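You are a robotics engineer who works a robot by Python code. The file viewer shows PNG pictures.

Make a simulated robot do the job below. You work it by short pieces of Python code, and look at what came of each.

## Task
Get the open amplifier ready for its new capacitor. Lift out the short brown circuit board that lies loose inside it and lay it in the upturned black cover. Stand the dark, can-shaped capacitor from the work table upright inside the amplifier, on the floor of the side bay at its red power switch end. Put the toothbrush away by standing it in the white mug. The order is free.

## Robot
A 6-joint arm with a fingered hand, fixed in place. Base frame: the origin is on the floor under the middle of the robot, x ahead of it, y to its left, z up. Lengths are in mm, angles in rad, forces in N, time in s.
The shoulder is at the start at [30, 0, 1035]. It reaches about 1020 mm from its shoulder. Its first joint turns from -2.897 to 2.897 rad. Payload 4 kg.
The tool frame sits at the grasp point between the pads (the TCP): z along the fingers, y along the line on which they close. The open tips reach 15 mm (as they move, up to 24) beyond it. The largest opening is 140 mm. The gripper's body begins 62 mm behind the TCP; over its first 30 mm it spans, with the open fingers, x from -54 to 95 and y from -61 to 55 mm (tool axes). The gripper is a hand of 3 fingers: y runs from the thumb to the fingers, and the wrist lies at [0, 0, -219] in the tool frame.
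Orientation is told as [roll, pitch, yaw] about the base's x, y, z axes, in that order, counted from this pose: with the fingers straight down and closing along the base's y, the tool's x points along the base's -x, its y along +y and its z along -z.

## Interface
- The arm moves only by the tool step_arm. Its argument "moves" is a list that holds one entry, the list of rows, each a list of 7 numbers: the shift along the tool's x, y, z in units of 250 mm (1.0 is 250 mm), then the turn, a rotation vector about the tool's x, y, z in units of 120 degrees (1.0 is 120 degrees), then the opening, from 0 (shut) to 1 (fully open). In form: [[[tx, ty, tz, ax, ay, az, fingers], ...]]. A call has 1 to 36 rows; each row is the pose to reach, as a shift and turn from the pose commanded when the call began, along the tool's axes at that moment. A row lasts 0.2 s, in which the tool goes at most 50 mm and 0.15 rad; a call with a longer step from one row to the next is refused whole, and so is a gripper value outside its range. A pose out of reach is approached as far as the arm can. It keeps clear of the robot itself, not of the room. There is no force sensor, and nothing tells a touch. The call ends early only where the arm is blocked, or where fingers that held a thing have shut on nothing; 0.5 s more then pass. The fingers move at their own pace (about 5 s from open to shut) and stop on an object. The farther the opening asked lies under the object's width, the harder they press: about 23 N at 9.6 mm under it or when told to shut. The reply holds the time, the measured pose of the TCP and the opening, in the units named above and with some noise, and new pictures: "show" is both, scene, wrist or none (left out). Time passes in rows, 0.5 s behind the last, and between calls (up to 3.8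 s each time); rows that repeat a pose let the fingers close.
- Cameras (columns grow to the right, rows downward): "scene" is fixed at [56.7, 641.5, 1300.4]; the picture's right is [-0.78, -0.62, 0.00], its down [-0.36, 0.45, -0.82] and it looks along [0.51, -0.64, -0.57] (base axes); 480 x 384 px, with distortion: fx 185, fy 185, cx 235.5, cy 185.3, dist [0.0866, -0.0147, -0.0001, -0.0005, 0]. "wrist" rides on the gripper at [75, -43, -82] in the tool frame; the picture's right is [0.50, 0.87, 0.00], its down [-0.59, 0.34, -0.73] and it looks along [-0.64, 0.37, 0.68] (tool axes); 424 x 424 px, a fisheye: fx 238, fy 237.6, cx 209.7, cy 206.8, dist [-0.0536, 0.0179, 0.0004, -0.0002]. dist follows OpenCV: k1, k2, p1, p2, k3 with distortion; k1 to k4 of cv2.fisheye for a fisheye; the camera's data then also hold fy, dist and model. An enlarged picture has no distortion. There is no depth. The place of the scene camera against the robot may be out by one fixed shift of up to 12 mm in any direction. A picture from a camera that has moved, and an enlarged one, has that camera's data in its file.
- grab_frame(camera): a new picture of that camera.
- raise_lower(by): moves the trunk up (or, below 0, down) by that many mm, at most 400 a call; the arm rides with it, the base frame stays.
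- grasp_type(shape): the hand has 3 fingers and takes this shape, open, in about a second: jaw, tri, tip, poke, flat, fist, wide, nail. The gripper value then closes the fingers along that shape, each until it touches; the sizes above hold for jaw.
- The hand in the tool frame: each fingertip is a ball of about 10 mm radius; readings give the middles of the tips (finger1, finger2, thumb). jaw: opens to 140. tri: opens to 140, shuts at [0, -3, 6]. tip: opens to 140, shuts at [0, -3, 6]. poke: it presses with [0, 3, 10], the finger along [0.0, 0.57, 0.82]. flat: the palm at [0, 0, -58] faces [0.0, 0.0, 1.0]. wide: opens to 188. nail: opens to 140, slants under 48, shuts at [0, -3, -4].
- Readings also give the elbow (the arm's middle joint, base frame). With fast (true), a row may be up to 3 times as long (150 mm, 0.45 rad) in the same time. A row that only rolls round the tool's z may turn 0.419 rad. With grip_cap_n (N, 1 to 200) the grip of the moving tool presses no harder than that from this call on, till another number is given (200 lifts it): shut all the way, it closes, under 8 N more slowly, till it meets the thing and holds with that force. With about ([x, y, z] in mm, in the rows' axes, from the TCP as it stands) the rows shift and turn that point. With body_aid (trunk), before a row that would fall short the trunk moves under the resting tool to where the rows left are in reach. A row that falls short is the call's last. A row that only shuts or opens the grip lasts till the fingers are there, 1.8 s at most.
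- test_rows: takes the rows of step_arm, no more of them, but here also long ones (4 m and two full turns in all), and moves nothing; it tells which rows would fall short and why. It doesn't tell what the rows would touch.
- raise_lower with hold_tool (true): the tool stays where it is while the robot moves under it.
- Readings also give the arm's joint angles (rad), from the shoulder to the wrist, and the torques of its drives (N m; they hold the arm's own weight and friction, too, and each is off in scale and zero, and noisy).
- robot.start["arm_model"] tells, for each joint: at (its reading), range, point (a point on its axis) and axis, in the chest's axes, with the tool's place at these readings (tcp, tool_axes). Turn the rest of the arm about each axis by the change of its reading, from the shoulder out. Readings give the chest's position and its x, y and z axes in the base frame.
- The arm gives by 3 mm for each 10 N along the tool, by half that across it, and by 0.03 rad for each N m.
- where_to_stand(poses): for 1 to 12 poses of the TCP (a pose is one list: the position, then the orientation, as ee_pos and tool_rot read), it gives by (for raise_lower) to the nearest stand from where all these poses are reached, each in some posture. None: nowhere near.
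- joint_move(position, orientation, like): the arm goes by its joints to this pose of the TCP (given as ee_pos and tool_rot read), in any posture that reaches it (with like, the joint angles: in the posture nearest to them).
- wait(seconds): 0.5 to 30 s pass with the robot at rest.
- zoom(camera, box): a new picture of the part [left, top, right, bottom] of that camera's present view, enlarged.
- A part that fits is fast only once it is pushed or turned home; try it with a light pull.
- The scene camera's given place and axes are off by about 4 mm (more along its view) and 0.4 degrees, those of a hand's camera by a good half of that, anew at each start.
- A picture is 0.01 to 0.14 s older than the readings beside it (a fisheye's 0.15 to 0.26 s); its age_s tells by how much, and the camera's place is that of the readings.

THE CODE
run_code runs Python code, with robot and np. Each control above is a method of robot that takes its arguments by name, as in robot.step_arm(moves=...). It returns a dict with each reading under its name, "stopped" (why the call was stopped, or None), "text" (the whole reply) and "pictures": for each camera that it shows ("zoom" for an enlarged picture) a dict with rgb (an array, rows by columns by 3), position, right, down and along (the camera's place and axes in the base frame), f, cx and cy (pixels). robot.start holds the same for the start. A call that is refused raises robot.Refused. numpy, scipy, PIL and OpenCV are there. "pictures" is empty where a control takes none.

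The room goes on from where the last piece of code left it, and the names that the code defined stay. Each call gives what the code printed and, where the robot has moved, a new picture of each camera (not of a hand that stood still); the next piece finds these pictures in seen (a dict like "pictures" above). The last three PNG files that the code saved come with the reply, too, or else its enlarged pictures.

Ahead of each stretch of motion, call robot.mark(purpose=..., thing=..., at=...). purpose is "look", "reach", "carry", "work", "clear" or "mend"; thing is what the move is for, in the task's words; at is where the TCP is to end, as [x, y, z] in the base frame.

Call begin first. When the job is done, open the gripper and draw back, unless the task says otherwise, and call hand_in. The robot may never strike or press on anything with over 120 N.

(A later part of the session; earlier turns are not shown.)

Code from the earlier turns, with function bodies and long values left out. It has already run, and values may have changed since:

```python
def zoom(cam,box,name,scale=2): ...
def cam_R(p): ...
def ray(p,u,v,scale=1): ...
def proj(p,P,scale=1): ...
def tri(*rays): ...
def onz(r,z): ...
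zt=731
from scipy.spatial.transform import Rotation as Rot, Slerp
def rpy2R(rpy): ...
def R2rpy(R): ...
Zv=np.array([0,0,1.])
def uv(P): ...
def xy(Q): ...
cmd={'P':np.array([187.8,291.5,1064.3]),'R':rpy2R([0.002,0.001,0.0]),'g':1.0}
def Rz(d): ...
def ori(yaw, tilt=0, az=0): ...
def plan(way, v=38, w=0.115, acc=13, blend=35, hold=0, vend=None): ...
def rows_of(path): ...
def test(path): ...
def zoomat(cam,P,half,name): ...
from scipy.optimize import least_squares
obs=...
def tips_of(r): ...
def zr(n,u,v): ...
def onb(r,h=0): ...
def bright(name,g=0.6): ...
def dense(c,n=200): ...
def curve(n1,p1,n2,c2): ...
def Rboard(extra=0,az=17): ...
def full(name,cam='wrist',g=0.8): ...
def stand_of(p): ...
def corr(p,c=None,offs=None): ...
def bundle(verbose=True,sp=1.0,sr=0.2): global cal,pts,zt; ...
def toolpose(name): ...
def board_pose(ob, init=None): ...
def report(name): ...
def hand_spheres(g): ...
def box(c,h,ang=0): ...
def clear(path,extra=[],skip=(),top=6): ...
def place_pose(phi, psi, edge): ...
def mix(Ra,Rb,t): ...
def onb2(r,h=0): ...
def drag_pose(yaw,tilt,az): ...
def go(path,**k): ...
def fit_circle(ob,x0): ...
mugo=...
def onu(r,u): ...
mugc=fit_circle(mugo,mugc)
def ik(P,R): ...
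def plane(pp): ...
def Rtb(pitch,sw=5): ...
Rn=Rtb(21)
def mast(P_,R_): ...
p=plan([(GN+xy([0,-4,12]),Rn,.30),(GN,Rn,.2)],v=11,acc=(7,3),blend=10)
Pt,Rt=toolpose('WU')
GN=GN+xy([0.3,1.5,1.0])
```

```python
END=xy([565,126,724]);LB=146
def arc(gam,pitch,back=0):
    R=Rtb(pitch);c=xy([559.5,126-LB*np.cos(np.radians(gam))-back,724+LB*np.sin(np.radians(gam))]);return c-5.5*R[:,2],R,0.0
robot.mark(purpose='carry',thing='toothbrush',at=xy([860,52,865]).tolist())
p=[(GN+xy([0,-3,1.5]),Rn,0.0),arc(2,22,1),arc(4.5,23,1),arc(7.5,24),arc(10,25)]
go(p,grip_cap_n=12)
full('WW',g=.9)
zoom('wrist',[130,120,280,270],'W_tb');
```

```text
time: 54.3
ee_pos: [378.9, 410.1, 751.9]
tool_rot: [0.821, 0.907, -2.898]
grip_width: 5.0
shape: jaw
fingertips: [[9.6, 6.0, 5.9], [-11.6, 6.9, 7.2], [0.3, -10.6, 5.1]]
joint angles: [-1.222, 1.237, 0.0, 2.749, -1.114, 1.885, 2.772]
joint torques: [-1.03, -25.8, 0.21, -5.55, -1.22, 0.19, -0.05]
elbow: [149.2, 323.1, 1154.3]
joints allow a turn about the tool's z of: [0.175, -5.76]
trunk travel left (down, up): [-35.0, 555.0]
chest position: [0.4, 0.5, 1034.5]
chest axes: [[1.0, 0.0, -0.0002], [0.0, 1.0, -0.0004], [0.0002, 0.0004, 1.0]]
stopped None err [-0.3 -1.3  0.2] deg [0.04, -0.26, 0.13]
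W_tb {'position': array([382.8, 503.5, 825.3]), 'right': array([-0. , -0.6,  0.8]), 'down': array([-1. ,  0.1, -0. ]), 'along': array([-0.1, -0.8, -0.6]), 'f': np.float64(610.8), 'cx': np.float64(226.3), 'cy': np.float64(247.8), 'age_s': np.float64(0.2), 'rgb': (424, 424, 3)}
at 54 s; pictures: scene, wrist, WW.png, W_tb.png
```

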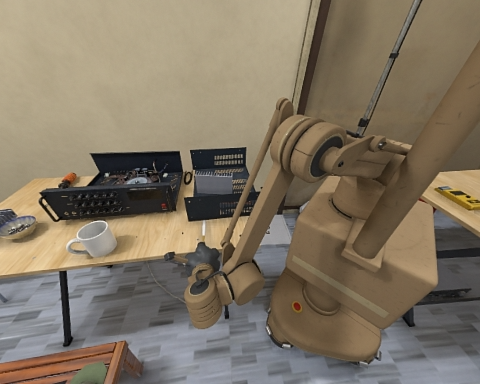

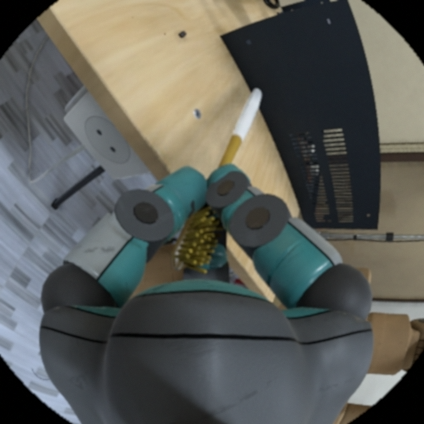

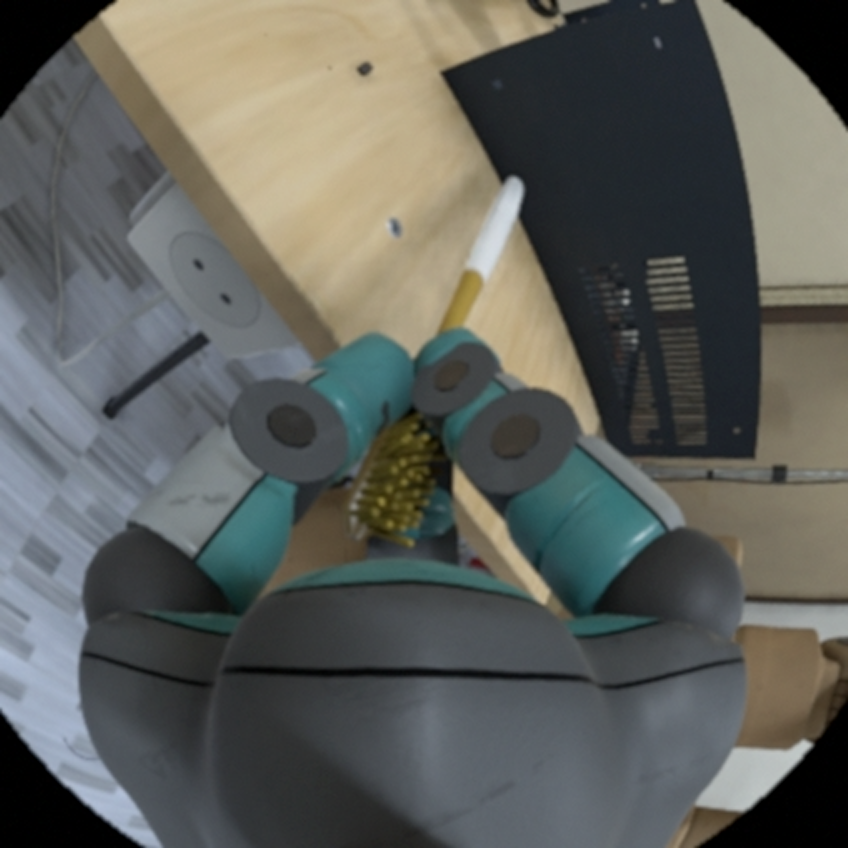

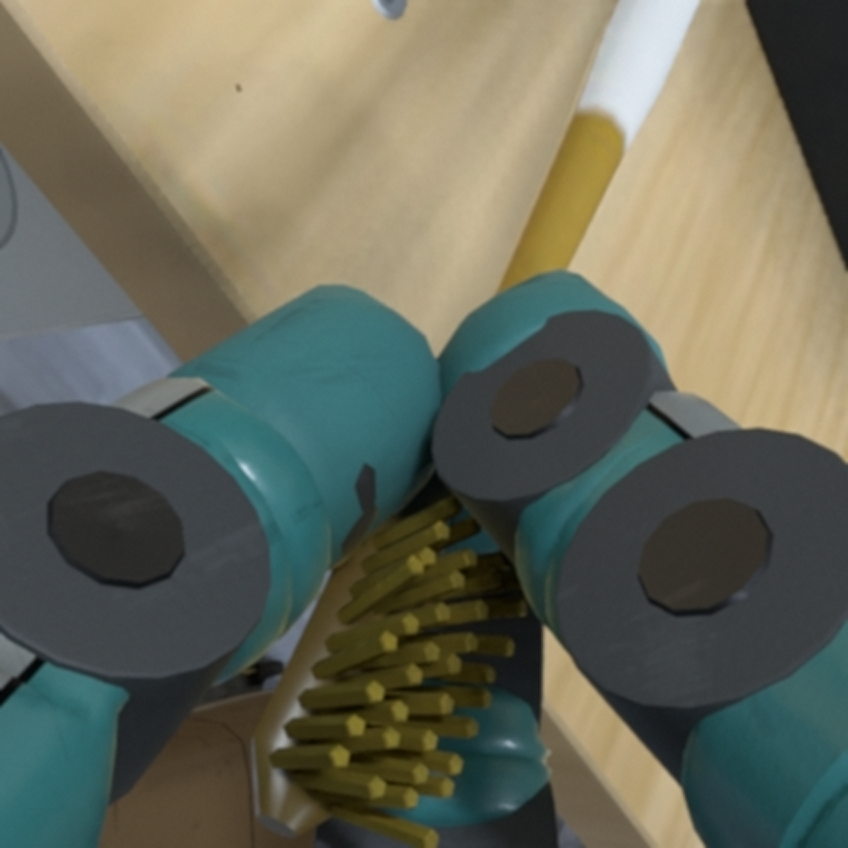

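```python
zoomat('scene',xy([560,70,740]),20,'sW');
```

```text
sW {'position': array([  56.7,  641.5, 1300.4]), 'right': array([-0.8, -0.6,  0. ]), 'down': array([-0.4,  0.4, -0.8]), 'along': array([ 0.5, -0.6, -0.6]), 'f': np.float64(1792.6), 'cx': np.float64(541.7), 'cy': np.float64(-284.3), 'age_s': np.float64(0.125), 'rgb': (384, 480, 3)}
at 54 s; pictures: sW.png
```

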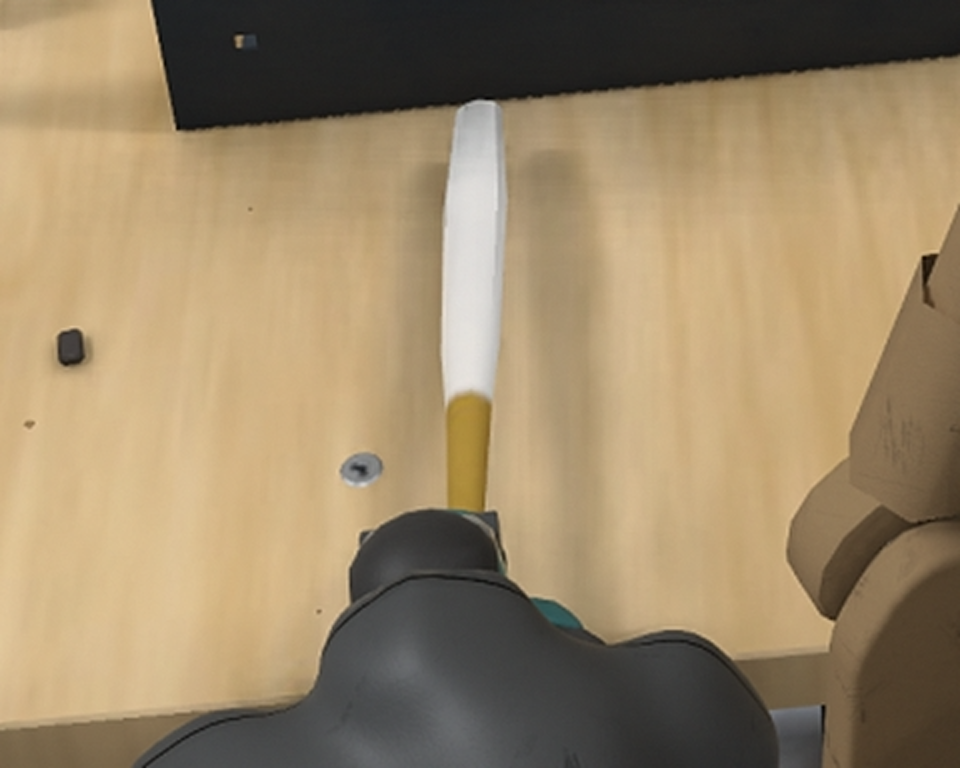

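```python
Pt,Rt=toolpose('WW')
E_,e=tri(zr('sW',480,104),zr('WW',517,181));M_,e2=tri(zr('sW',468,402),zr('W_tb',602,125))
print(uv(E_),e,uv(M_),e2)
Et=Rt.T@(E_-Pt);Mt=Rt.T@(M_-Pt);print(Et,Mt,np.linalg.norm(Et-[0,0,6]))
def bsp(): return [('brush',np.array([0,0,6])+(Et-[0,0,6])*k,5.5) for k in (.3,.5,.7,.85,.97)]
def by_end(Euv,R): return xy(Euv)-R@Et,R,0.0
MUG=uv(mugc[:3]);print(MUG)
Rm=ori(-185,20,52)
d=uv(Rm@(Et-[0,0,6]));d/=np.linalg.norm(d);print('brush dir',d.round(2).tolist(),np.degrees(np.arccos(-d[2])))
Rmid=mix(cmd['R'],Rm,.72)
way=[by_end([590,100,748],mix(cmd['R'],Rm,.3)),by_end([690,75,760],Rmid)]
p=plan(way,v=32,w=.1,acc=(8,12),blend=70)
test(p);clear(p,bsp())
for x in p: print(uv(x[0]),uv(x[0]+x[1]@Et),ik(*x[:2]))
for E in ([890,48,835],[908,61,728]):
    x=by_end(E,Rm);print(uv(x[0]),ik(*x[:2]))
```

```text
[557.5 125.6 737. ] [1.1 1.1] [556.8  39.  745.5] [0.7 0.7]
[ 35.8  35.8 140.7] [14.4 15.5 58.9] 143.91872853630852
[898.5  52.  814.6]
brush dir [0.29, 0.31, -0.9] 25.215001616450877
11 rows: every row is in reach
fingertips at the last pose, as now bent (base frame): [[466.0, 466.0, 873.0], [446.0, 468.0, 864.0], [458.0, 483.0, 871.0]]
[(('brush', 'table'), (11.7, 0)), (('brush', 'covfront'), (16.9, 0)), (('tip', 'table'), (21.4, 0)), (('dist', 'table'), (23.8, 0)), (('knuckle', 'table'), (33.9, 0)), (('prox', 'table'), (51.5, 0))]
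[560.3 -23.6 755.9] [561.  124.8 737.2] [-1.22, 1.08, -1.09, 1.87, 2.78, 601.13]
[562.7 -25.2 764.2] [565.3 122.1 738.5] [-1.21, 1.04, -1.04, 1.84, 2.79, 594.34]
[566.3 -27.7 776.7] [571.7 117.3 740.7] [-1.2, 0.98, -0.98, 1.8, 2.81, 584.78]
[572.7 -29.9 792.9] [582.  110.9 743.3] [-1.19, 0.91, -0.89, 1.74, 2.83, 574.41]
[581.7 -30.5 808.1] [594.9 104.8 745.7] [-1.16, 0.84, -0.81, 1.67, 2.83, 567.42]
[593.1 -29.3 822.6] [610.3  99.1 747.8] [-1.13, 0.78, -0.73, 1.6, 2.83, 563.94]
[607.1 -26.4 836.1] [628.2  93.9 749.8] [-1.09, 0.74, -0.64, 1.53, 2.81, 564.14]
[623.  -22.1 849. ] [648.   88.9 752. ] [-1.05, 0.71, -0.55, 1.46, 2.77, 567.75]
[639.  -17.8 861.9] [667.9  82.8 755.1] [-1.0, 0.68, -0.45, 1.39, 2.73, 573.49]
[651.  -14.6 871.5] [682.6  77.7 758.2] [-0.97, 0.67, -0.38, 1.35, 2.69, 579.12]
[657.  -13.  876.3] [690.  75. 760.] [-0.95, 0.66, -0.34, 1.33, 2.67, 582.35]
[846.1   3.5 970.8] [-0.8, 1.07, 0.04, 1.22, 2.45, 763.89]
[864.1  16.5 863.8] [-0.78, 1.24, 0.05, 1.22, 2.43, 769.32]
at 54 s; pictures: scene, wrist
```

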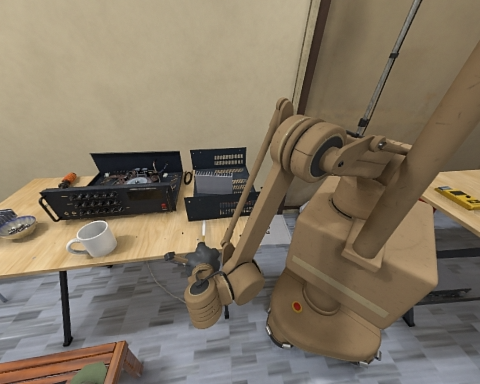

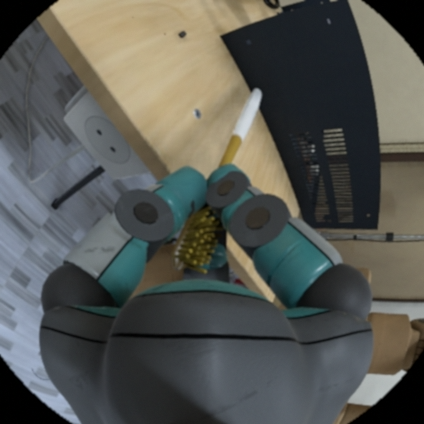

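```python
Rmid=mix(cmd['R'],Rm,.8)
way=[by_end([592,108,748],mix(cmd['R'],Rm,.3)),by_end([725,90,762],Rmid)]
p=plan(way,v=30,w=.09,acc=(8,12),blend=70);clear(p,bsp())
robot.mark(purpose='carry',thing='toothbrush',at=by_end([908,61,728],Rm)[0].tolist())
go(p)
full('WX',g=.9)
zoom('wrist',[130,120,280,270],'X_tb')
zoomat('scene',xy([770,55,810]),45,'sX');
```

```text
[(('brush', 'table'), (11.6, 0)), (('brush', 'covfront'), (16.4, 0)), (('tip', 'table'), (21.0, 0)), (('dist', 'table'), (23.3, 0)), (('knuckle', 'table'), (33.3, 0)), (('prox', 'table'), (50.9, 0))]
time: 57.5
ee_pos: [497.0, 476.5, 884.6]
tool_rot: [-0.121, 0.348, 3.022]
grip_width: 3.7
shape: jaw
fingertips: [[9.6, 6.0, 5.9], [-11.6, 6.9, 7.2], [0.3, -10.6, 5.1]]
joint angles: [-0.867, 0.737, 0.0, 2.269, -0.227, 1.279, 2.571]
joint torques: [-0.89, -24.9, 0.3, -10.09, -0.45, -0.36, -0.04]
elbow: [186.6, 186.3, 1308.2]
joints allow a turn about the tool's z of: [0.349, -5.585]
trunk travel left (down, up): [-35.0, 555.0]
chest position: [0.5, 0.4, 1034.5]
chest axes: [[1.0, 0.0, -0.0003], [0.0, 1.0, -0.0003], [0.0003, 0.0003, 1.0]]
stopped None err [ 0.4 -0.8 -0.8] deg [-0.19, -0.06, 0.24]
X_tb {'position': array([541.2, 504. , 989.4]), 'right': array([ 0.4, -0.9,  0.1]), 'down': array([-0.8, -0.3,  0.4]), 'along': array([-0.4, -0.2, -0.9]), 'f': np.float64(610.8), 'cx': np.float64(226.3), 'cy': np.float64(247.8), 'age_s': np.float64(0.186), 'rgb': (424, 424, 3)}
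sX {'position': array([  56.7,  641.5, 1300.4]), 'right': array([-0.8, -0.6,  0. ]), 'down': array([-0.4,  0.4, -0.8]), 'along': array([ 0.5, -0.6, -0.6]), 'f': np.float64(807.7), 'cx': np.float64(647.7), 'cy': np.float64(-3.1), 'age_s': np.float64(0.111), 'rgb': (384, 480, 3)}
at 58 s; pictures: scene, wrist, WX.png, X_tb.png, sX.png
```

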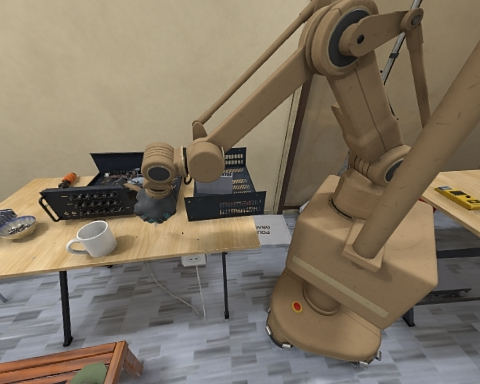

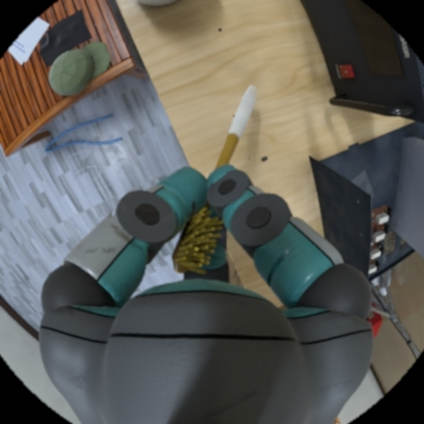

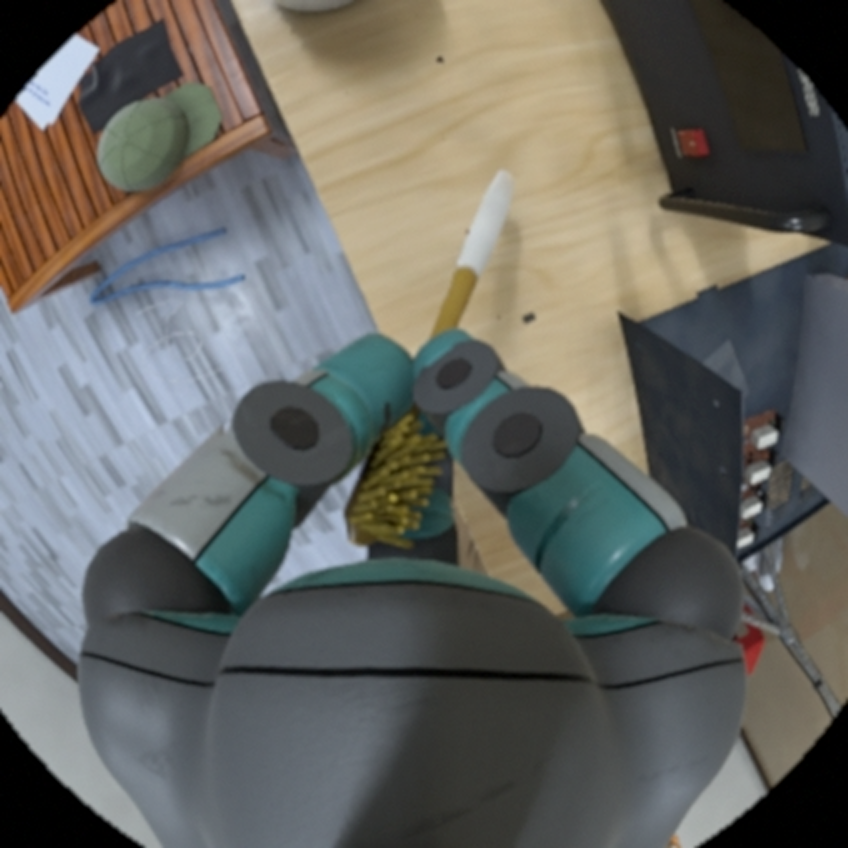

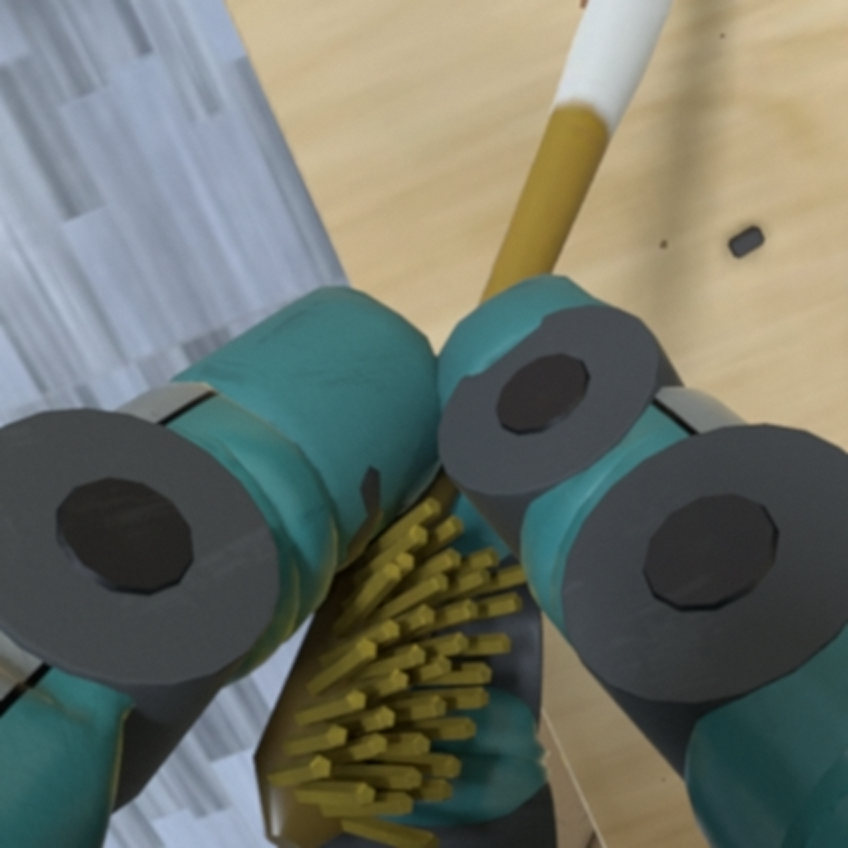

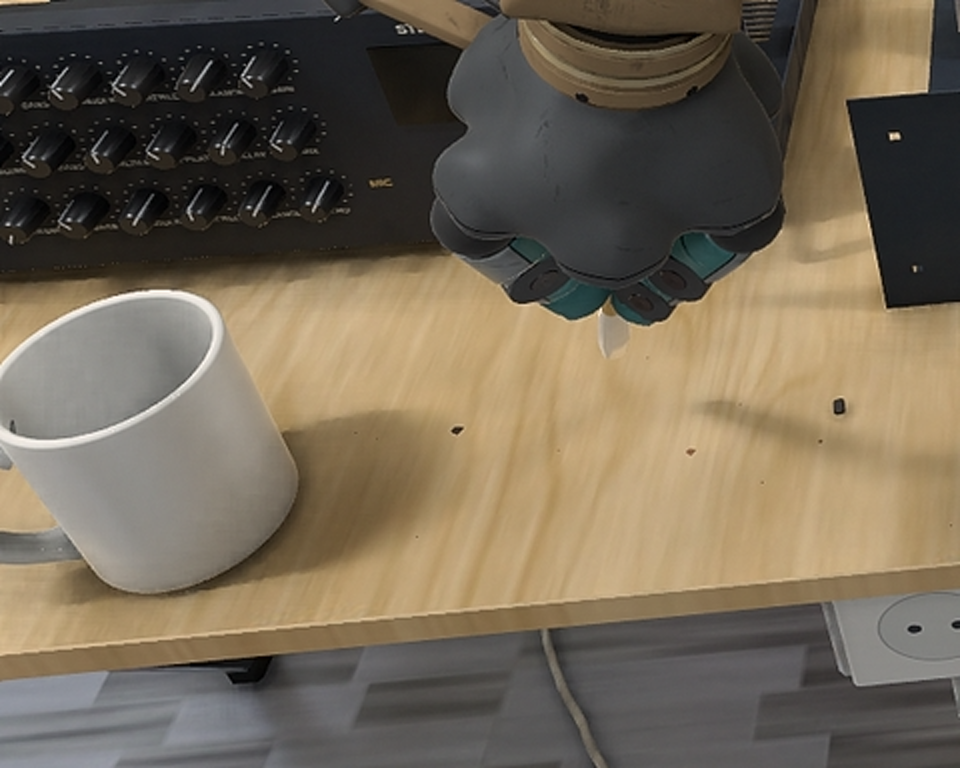

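```python
Pt,Rt=toolpose('WX')
E_,e=tri(zr('sX',612,351),zr('WX',505,173));Et=Rt.T@(E_-Pt);print(uv(E_),e,Et,np.linalg.norm(Et-[0,0,6]))
way=[by_end([815,66,842],mix(cmd['R'],Rm,.7)),by_end([893,50,832],Rm)]
p=plan(way,v=28,w=.09,acc=(9,7),blend=55);clear(p,bsp());test(p)
go(p)
full('WY',g=.9)
zoomat('wrist',mugc[:3],70,'Y_m')
zoomat('scene',xy([880,35,850]),45,'sY');
```

```text
[730.2  86.5 762.6] [0.5 0.5] [ 37.3  28.2 139.1] 141.07258656654759
[(('brush', 'mug'), (15.3, 9)), (('brush', 'table'), (47.8, 0)), (('brush', 'handle'), (82.3, 0)), (('brush', 'ampfront'), (115.5, 0)), (('brush', 'covfront'), (120.3, 0)), (('knuckle', 'handle'), (122.6, 0))]
10 rows: every row is in reach
fingertips at the last pose, as now bent (base frame): [[613.0, 584.0, 957.0], [592.0, 586.0, 952.0], [604.0, 601.0, 961.0]]
time: 60.0
ee_pos: [602.7, 589.9, 962.5]
tool_rot: [-0.292, 0.185, 3.029]
grip_width: 4.6
shape: jaw
fingertips: [[10.7, 5.7, 5.1], [-11.5, 6.1, 6.1], [-0.3, -11.1, 5.2]]
joint angles: [-0.791, 1.042, 0.0, 1.717, 0.04, 1.227, 2.44]
joint torques: [-0.42, -31.94, 0.29, -12.37, 0.09, -0.52, -0.07]
elbow: [251.2, 222.7, 1219.4]
joints allow a turn about the tool's z of: [0.524, -5.411]
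trunk travel left (down, up): [-35.0, 555.0]
chest position: [0.5, 0.4, 1034.5]
chest axes: [[1.0, 0.0, -0.0003], [0.0, 1.0, -0.0003], [0.0003, 0.0003, 1.0]]
stopped None err [ 0.   0.1 -1.4] deg [-0.22, 0.16, 0.11]
Y_m {'position': array([ 659.6,  599.5, 1065.7]), 'right': array([ 0.4, -0.9, -0.2]), 'down': array([-0.7, -0.5,  0.5]), 'along': array([-0.5, -0.1, -0.9]), 'f': np.float64(386.5), 'cx': np.float64(91.2), 'cy': np.float64(522.1), 'age_s': np.float64(0.189), 'rgb': (424, 424, 3)}
sY {'position': array([  56.7,  641.5, 1300.4]), 'right': array([-0.8, -0.6,  0. ]), 'down': array([-0.4,  0.4, -0.8]), 'along': array([ 0.5, -0.6, -0.6]), 'f': np.float64(817.1), 'cx': np.float64(834.6), 'cy': np.float64(-3.2), 'age_s': np.float64(0.114), 'rgb': (384, 480, 3)}
at 60 s; pictures: scene, wrist, WY.png, Y_m.png, sY.png
```

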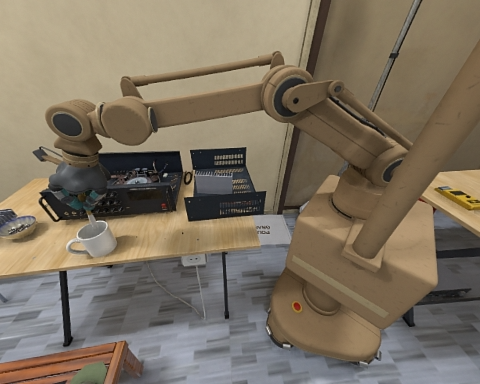

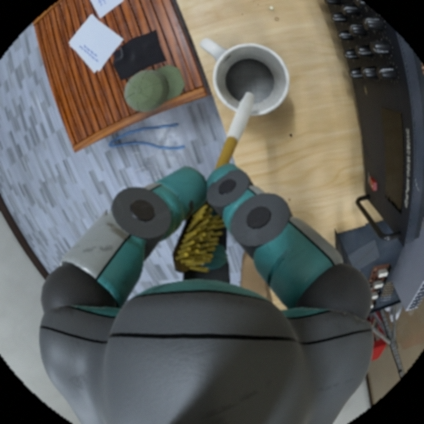

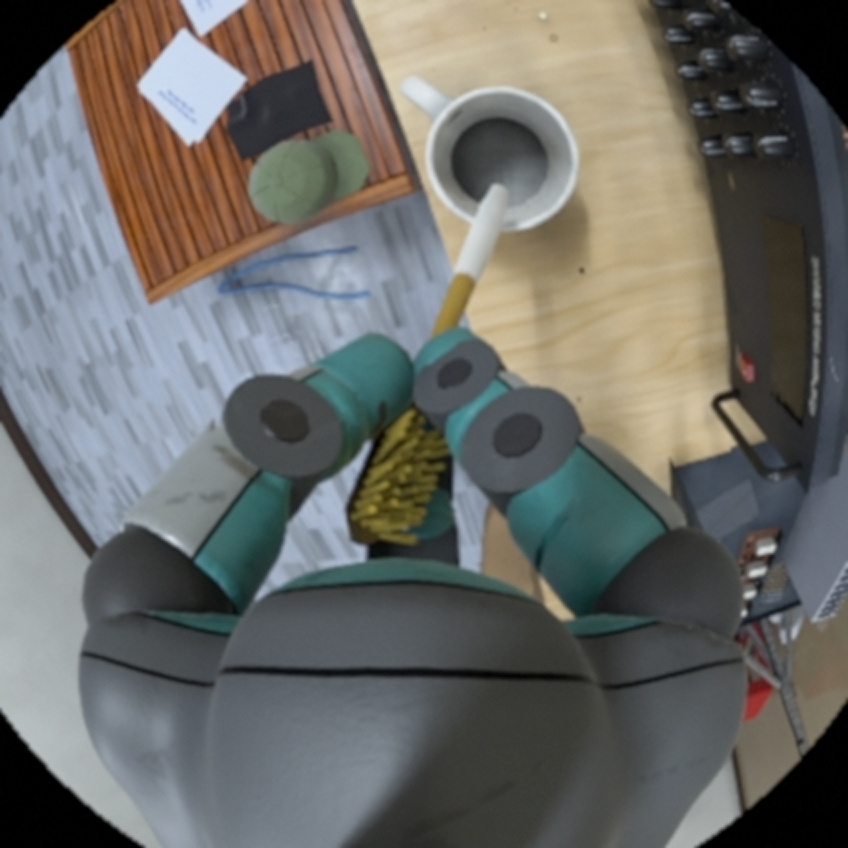

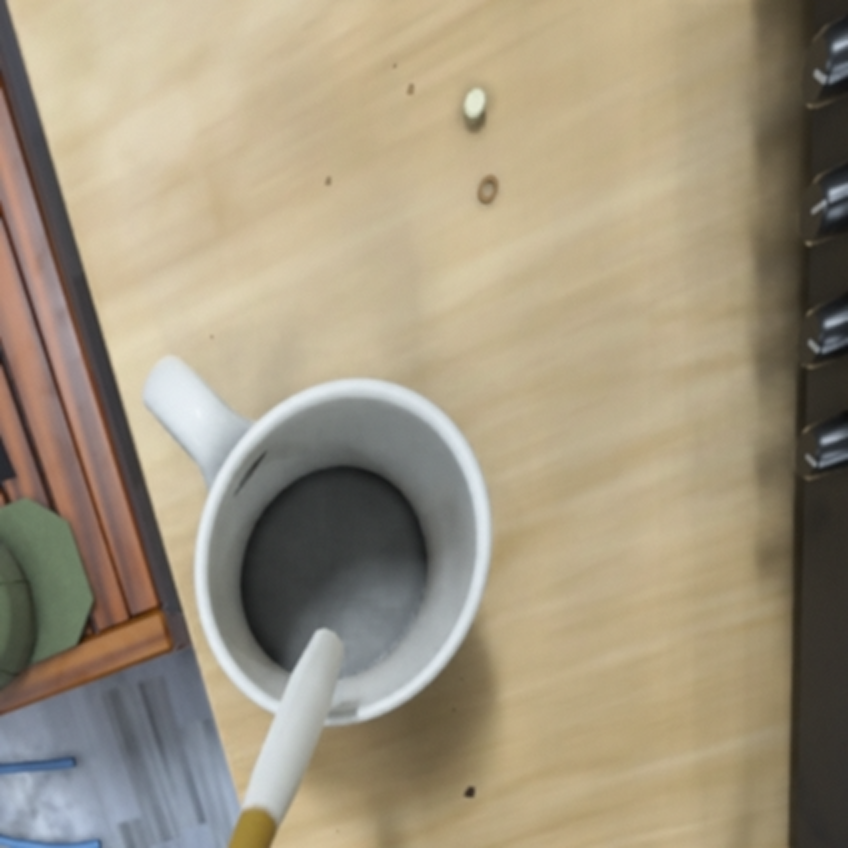

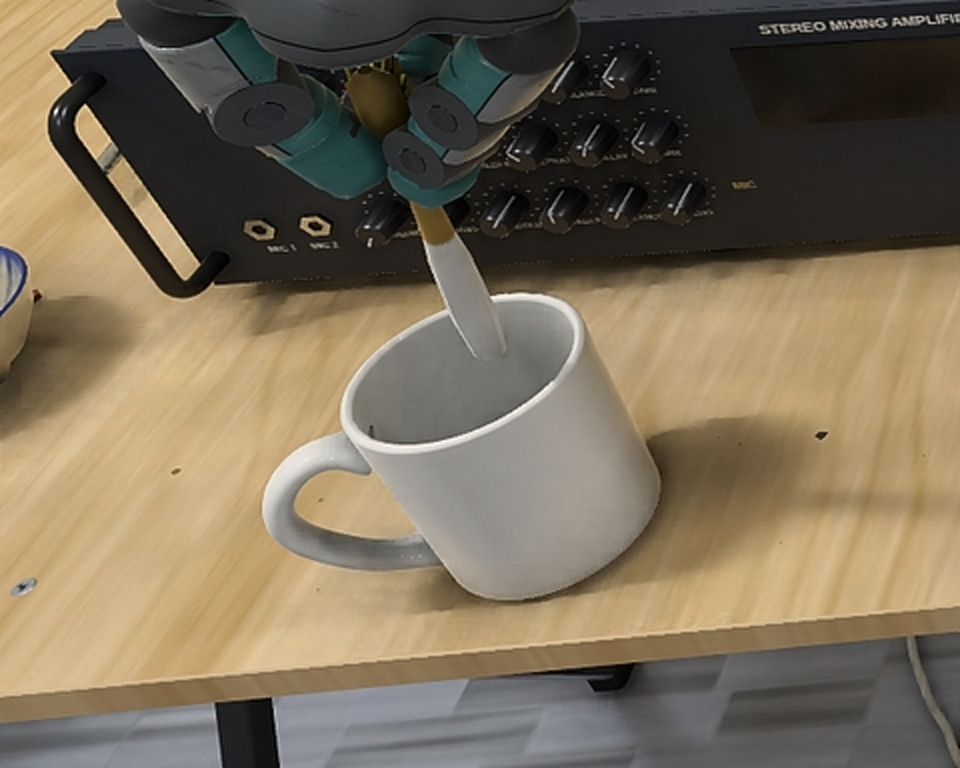

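```python
Pt,Rt=toolpose('WY')
E_,e=tri(zr('sY',490,353),zr('Y_m',326,634));Et=Rt.T@(E_-Pt);print(uv(E_),e,Et,np.linalg.norm(Et-[0,0,6]))
M_,e2=tri(zr('sY',438,235),zr('Y_m',259,815));print(uv(M_),e2,np.linalg.norm(E_-M_))
mugo2=mugo+[('Y_m',*a) for a in [(196,570),(215,480),(275,407),(360,378),(440,405),(484,480),(490,560),(460,645),(410,698),(350,724),(250,698),(208,635)]]
mugc=fit_circle(mugo2,mugc)
fl=[zr('Y_m',*a) for a in [(241,575),(270,500),(340,466),(400,492),(428,560),(410,625),(360,670),(270,655)]]
for z in (722,726,732):
    Q=np.array([onz(r,z) for r in fl])[:,:2];so=least_squares(lambda x:np.linalg.norm(Q-x[:2],axis=1)-x[2],[*mugc[:2],33]).x;print(z,uv([*so[:2],z]),so[2])
d=uv(E_-(Pt+6*Rt[:,2]));d/=np.linalg.norm(d);print(d.round(2).tolist(),np.degrees(np.arccos(-d[2])))
print('speck',uv(onz(zr('Y_m',469,792),zt)),uv(pts['t_sp4']))
```

```text
[883.8  45.9 826.6] [1.1 1.1] [ 28.9  31.4 141.2] 141.80625767259073
[859.3  24.7 905.8] [0. 0.] 85.60288598543167
circle [898.8  51.9 813.7] 39.8 rms 0.71
722 [899.6  52.  722. ] 34.16947699887778
726 [899.5  51.9 726. ] 33.77115979856532
732 [899.4  51.8 732. ] 33.17368399786495
[0.29, 0.26, -0.92] 22.72343256041129
speck [806.7  87.6 718.9] [806.   88.8 719. ]
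at 60 s; pictures: none, as the robot has not moved
```

```python
h=np.r_[d[:2]/np.linalg.norm(d[:2]),0];hx=xy(h)
Rf=Rot.from_rotvec(np.cross(-Zv,hx)*np.radians(4.5)).as_matrix()@cmd['R']
dd=uv(Rf@(Et-[0,0,6]));dd/=np.linalg.norm(dd);print(dd.round(2).tolist(),np.degrees(np.arccos(-dd[2])))
C=np.array([899,52,0.])
way=[by_end(C+[0,0,790]-4*h,mix(cmd['R'],Rf,.4)),by_end(C+[0,0,728.5]+17*h,Rf)]
p=plan(way,v=18,acc=(7,3),blend=25);test(p);clear(p);print(ik(*p[-1][:2]))
robot.mark(purpose='carry',thing='toothbrush',at=p[-1][0].tolist())
go(p)
zoomat('wrist',mugc[:3]-[0,0,30],80,'Z_m')
zoomat('scene',xy([880,35,820]),40,'sZ');
```

```text
[0.34, 0.31, -0.89] 27.344886532189342
10 rows: every row is in reach
fingertips at the last pose, as now bent (base frame): [[634.0, 589.0, 855.0], [614.0, 592.0, 848.0], [624.0, 606.0, 858.0]]
[(('tip', 'mug'), (25.9, 9)), (('dist', 'mug'), (30.5, 9)), (('knuckle', 'mug'), (43.7, 9)), (('prox', 'mug'), (63.6, 9)), (('base', 'mug'), (81.6, 9)), (('palm', 'mug'), (97.9, 9))]
[-0.79, 1.18, -0.01, 1.17, 2.44, 753.76]
time: 62.5
ee_pos: [621.3, 594.0, 860.9]
tool_rot: [-0.306, 0.269, 3.025]
grip_width: 6.3
shape: jaw
fingertips: [[10.9, 6.4, 6.6], [-9.8, 5.9, 6.1], [-0.3, -11.1, 5.2]]
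joint angles: [-0.791, 1.175, 0.0, 1.915, -0.014, 1.168, 2.44]
joint torques: [0.39, -31.06, 0.11, -11.3, -0.12, -0.27, -0.14]
elbow: [264.7, 238.4, 1177.1]
joints allow a turn about the tool's z of: [0.524, -5.411]
trunk travel left (down, up): [-35.0, 555.0]
chest position: [0.2, 0.3, 1034.5]
chest axes: [[1.0, 0.0001, 0.0], [-0.0001, 1.0, -0.0001], [0.0, 0.0001, 1.0]]
stopped None err [-1.4 -0.5  0.9] deg [-0.21, -0.21, 0.04]
Z_m {'position': array([670.5, 603.6, 967.1]), 'right': array([ 0.5, -0.9, -0.1]), 'down': array([-0.8, -0.5,  0.4]), 'along': array([-0.4, -0.1, -0.9]), 'f': np.float64(400.5), 'cx': np.float64(113.5), 'cy': np.float64(461.0), 'age_s': np.float64(0.191), 'rgb': (424, 424, 3)}
sZ {'position': array([  56.7,  641.5, 1300.4]), 'right': array([-0.8, -0.6,  0. ]), 'down': array([-0.4,  0.4, -0.8]), 'along': array([ 0.5, -0.6, -0.6]), 'f': np.float64(916.2), 'cx': np.float64(892.7), 'cy': np.float64(-54.4), 'age_s': np.float64(0.116), 'rgb': (384, 480, 3)}
at 63 s; pictures: scene, wrist, Z_m.png, sZ.png
```

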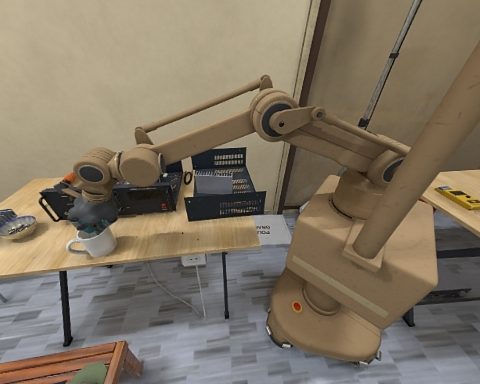

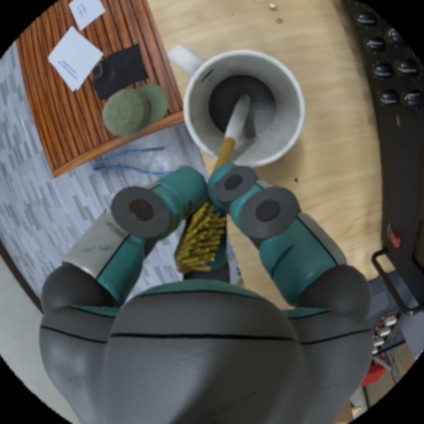

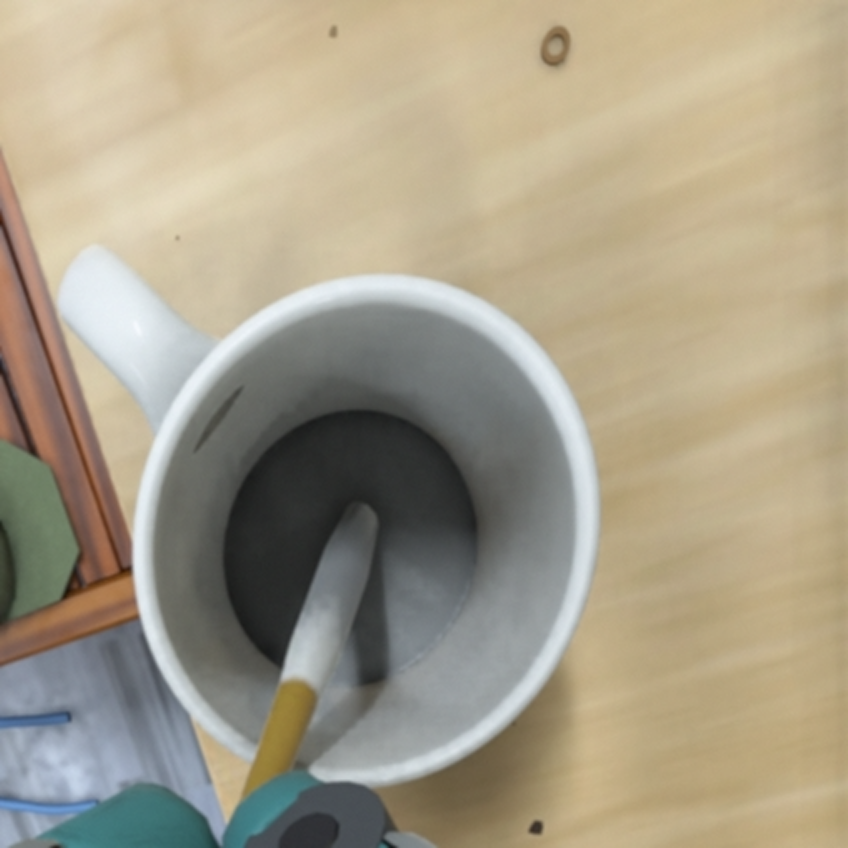

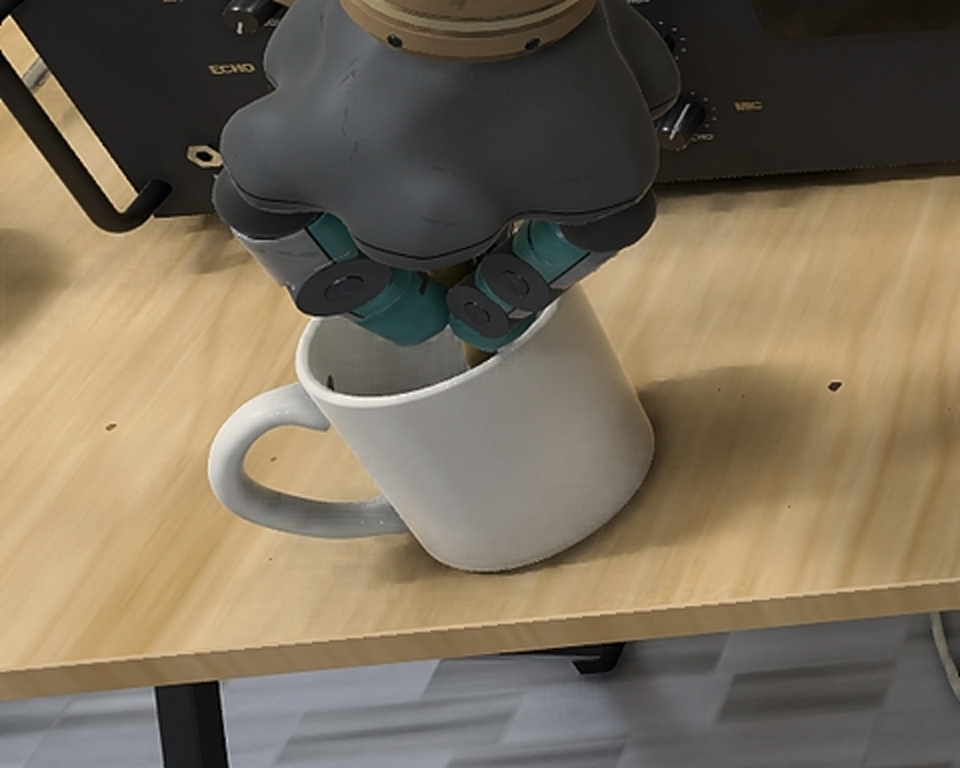

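```python
OUT=cmd['P']-xy(dd)*75;FIN=OUT+xy([-85,-5,55])
robot.mark(purpose='clear',thing='toothbrush',at=FIN.tolist())
go([(cmd['P'],cmd['R'],.42)])
full('WZ',g=.9)
zoomat('scene',xy([880,35,820]),40,'sZ2');
```

```text
time: 64.6
ee_pos: [621.8, 594.4, 859.4]
tool_rot: [-0.307, 0.265, 3.024]
grip_width: 59.9
shape: jaw
fingertips: [[35.8, 21.0, 6.4], [-33.7, 19.9, 5.4], [-0.8, -39.7, 5.2]]
joint angles: [-0.791, 1.176, 0.0, 1.916, -0.012, 1.168, 2.438]
joint torques: [-0.75, -32.05, 0.33, -12.43, -0.04, -0.51, -0.07]
elbow: [269.0, 239.3, 1172.8]
joints allow a turn about the tool's z of: [0.524, -5.411]
trunk travel left (down, up): [-35.0, 555.0]
chest position: [0.5, 0.4, 1034.5]
chest axes: [[1.0, 0.0, -0.0003], [0.0, 1.0, -0.0003], [0.0003, 0.0003, 1.0]]
stopped None err [-0.9 -0.1 -0.6] deg [-0.13, 0.01, 0.0]
sZ2 {'position': array([  56.7,  641.5, 1300.4]), 'right': array([-0.8, -0.6,  0. ]), 'down': array([-0.4,  0.4, -0.8]), 'along': array([ 0.5, -0.6, -0.6]), 'f': np.float64(916.2), 'cx': np.float64(892.7), 'cy': np.float64(-54.4), 'age_s': np.float64(0.118), 'rgb': (384, 480, 3)}
at 65 s; pictures: scene, wrist, WZ.png, sZ2.png
```

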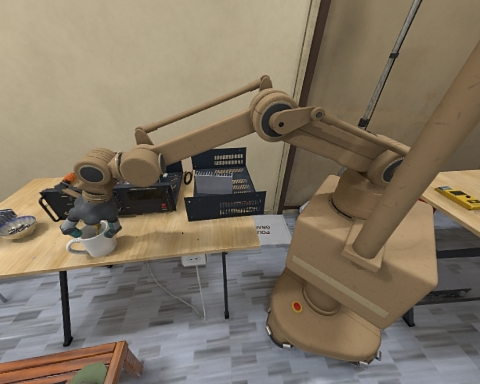

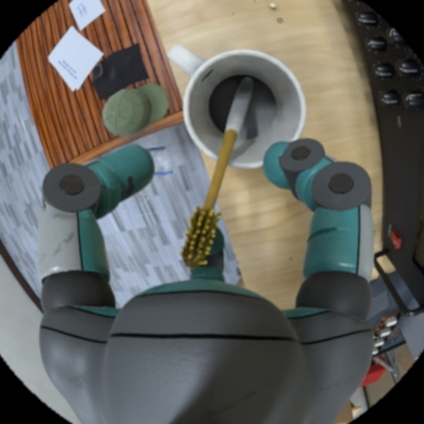

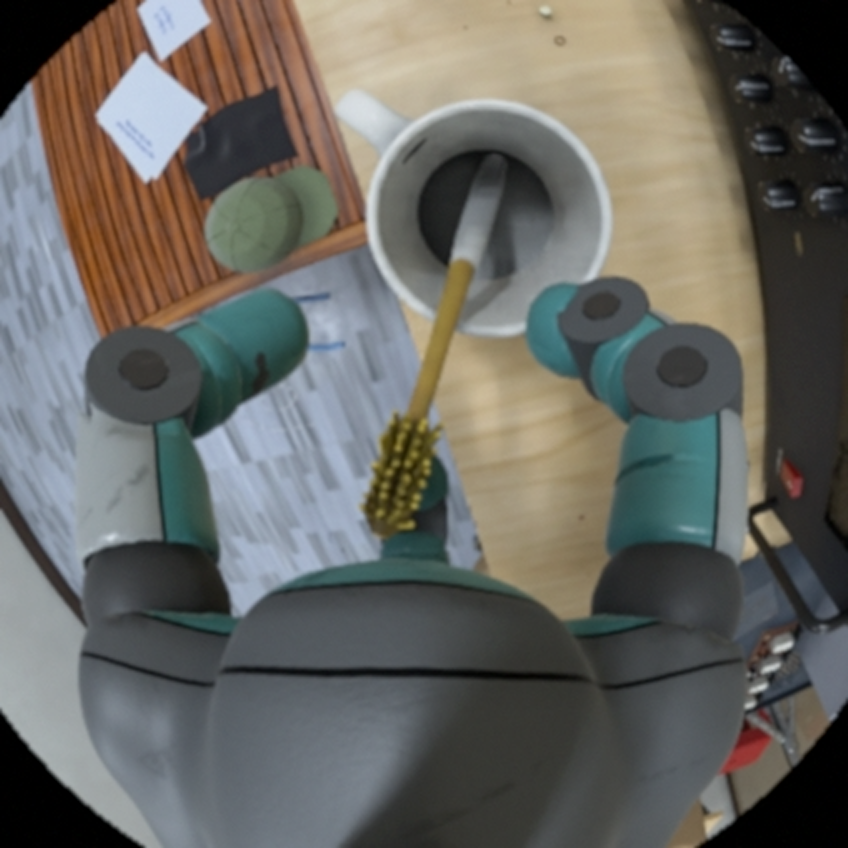

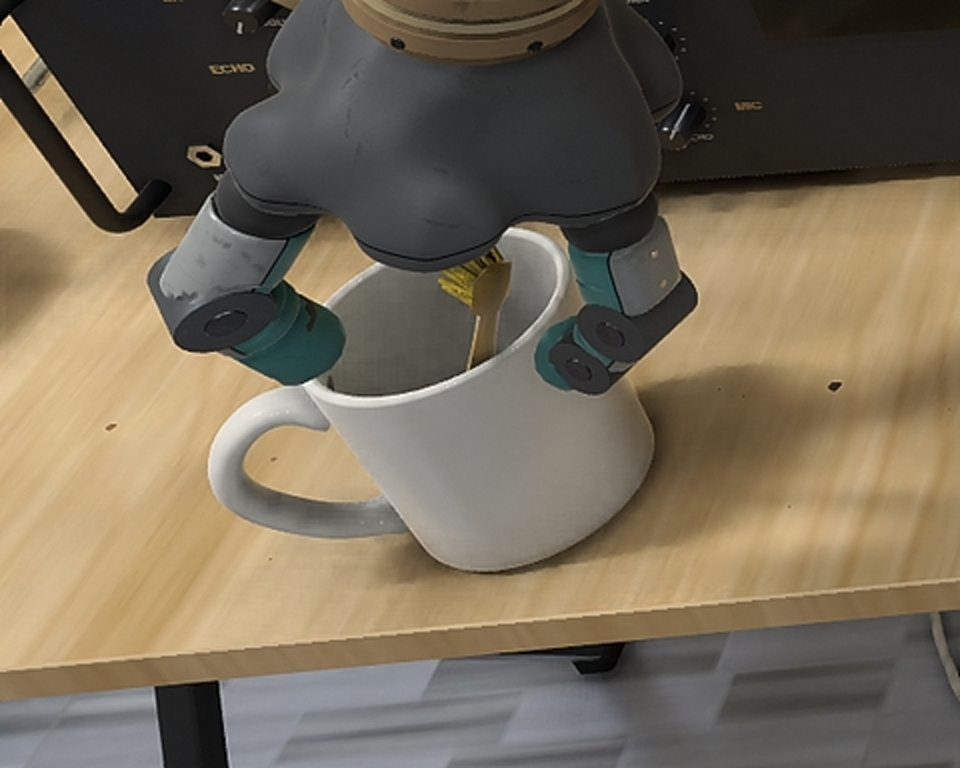

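```python
H_,e=tri(zr('sZ2',497,260),zr('WZ',383,530));print('head',uv(H_),e)
OUT=cmd['P']+xy(-h*np.sin(.58)*75+[0,0,np.cos(.58)*75]);FIN=OUT+xy([-110,25,85])
p=plan([(OUT,cmd['R'],.7),(FIN,mix(cmd['R'],ori(-185),.6),1.0)],v=22,acc=(6,7),blend=35)
p=[(a,b,min(1,.42+.06*(i+1))) for i,(a,b,c) in enumerate(p)]
print('min gap to head',min(np.linalg.norm(P_+R_@c-(H_+xy(dd)*k))-r_-9 for P_,R_,g_ in p for n_,c,r_ in hand_spheres(.42) for k in (0,15,30)))
robot.mark(purpose='clear',thing='toothbrush',at=FIN.tolist())
go(p)
full('Wend',g=.8)
zoom('scene',[20,130,280,290],'s_end')
zoom('scene',[60,212,130,268],'s_mug2');
```

```text
head [838.3   9.  876.7] [1. 1.]
min gap to head 6.85738676883517
time: 67.7
ee_pos: [521.3, 496.2, 1006.2]
tool_rot: [-0.122, 0.112, 3.058]
grip_width: 139.2
shape: jaw
fingertips: [[69.7, 40.7, 5.3], [-68.8, 40.1, 4.7], [-0.2, -79.5, 5.8]]
joint angles: [-0.792, 0.709, 0.0, 1.838, -0.007, 1.405, 2.442]
joint torques: [-0.68, -25.94, 0.19, -12.39, -0.01, -0.1, -0.06]
elbow: [193.9, 169.7, 1312.9]
joints allow a turn about the tool's z of: [0.524, -5.411]
trunk travel left (down, up): [-35.0, 555.0]
chest position: [0.5, 0.3, 1034.5]
chest axes: [[1.0, 0.0, -0.0003], [0.0, 1.0, -0.0002], [0.0003, 0.0002, 1.0]]
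stopped None err [-0.2 -0.9 -1.5] deg [-0.0, -0.29, 0.35]
s_end {'position': array([  56.7,  641.5, 1300.4]), 'right': array([-0.8, -0.6,  0. ]), 'down': array([-0.4,  0.4, -0.8]), 'along': array([ 0.5, -0.6, -0.6]), 'f': np.float64(365.0), 'cx': np.float64(392.6), 'cy': np.float64(145.4), 'age_s': np.float64(0.104), 'rgb': (384, 480, 3)}
s_mug2 {'position': array([  56.7,  641.5, 1300.4]), 'right': array([-0.8, -0.6,  0. ]), 'down': array([-0.4,  0.4, -0.8]), 'along': array([ 0.5, -0.6, -0.6]), 'f': np.float64(1305.0), 'cx': np.float64(1180.7), 'cy': np.float64(-177.9), 'age_s': np.float64(0.104), 'rgb': (384, 480, 3)}
at 68 s; pictures: scene, wrist, Wend.png, s_end.png, s_mug2.png
```

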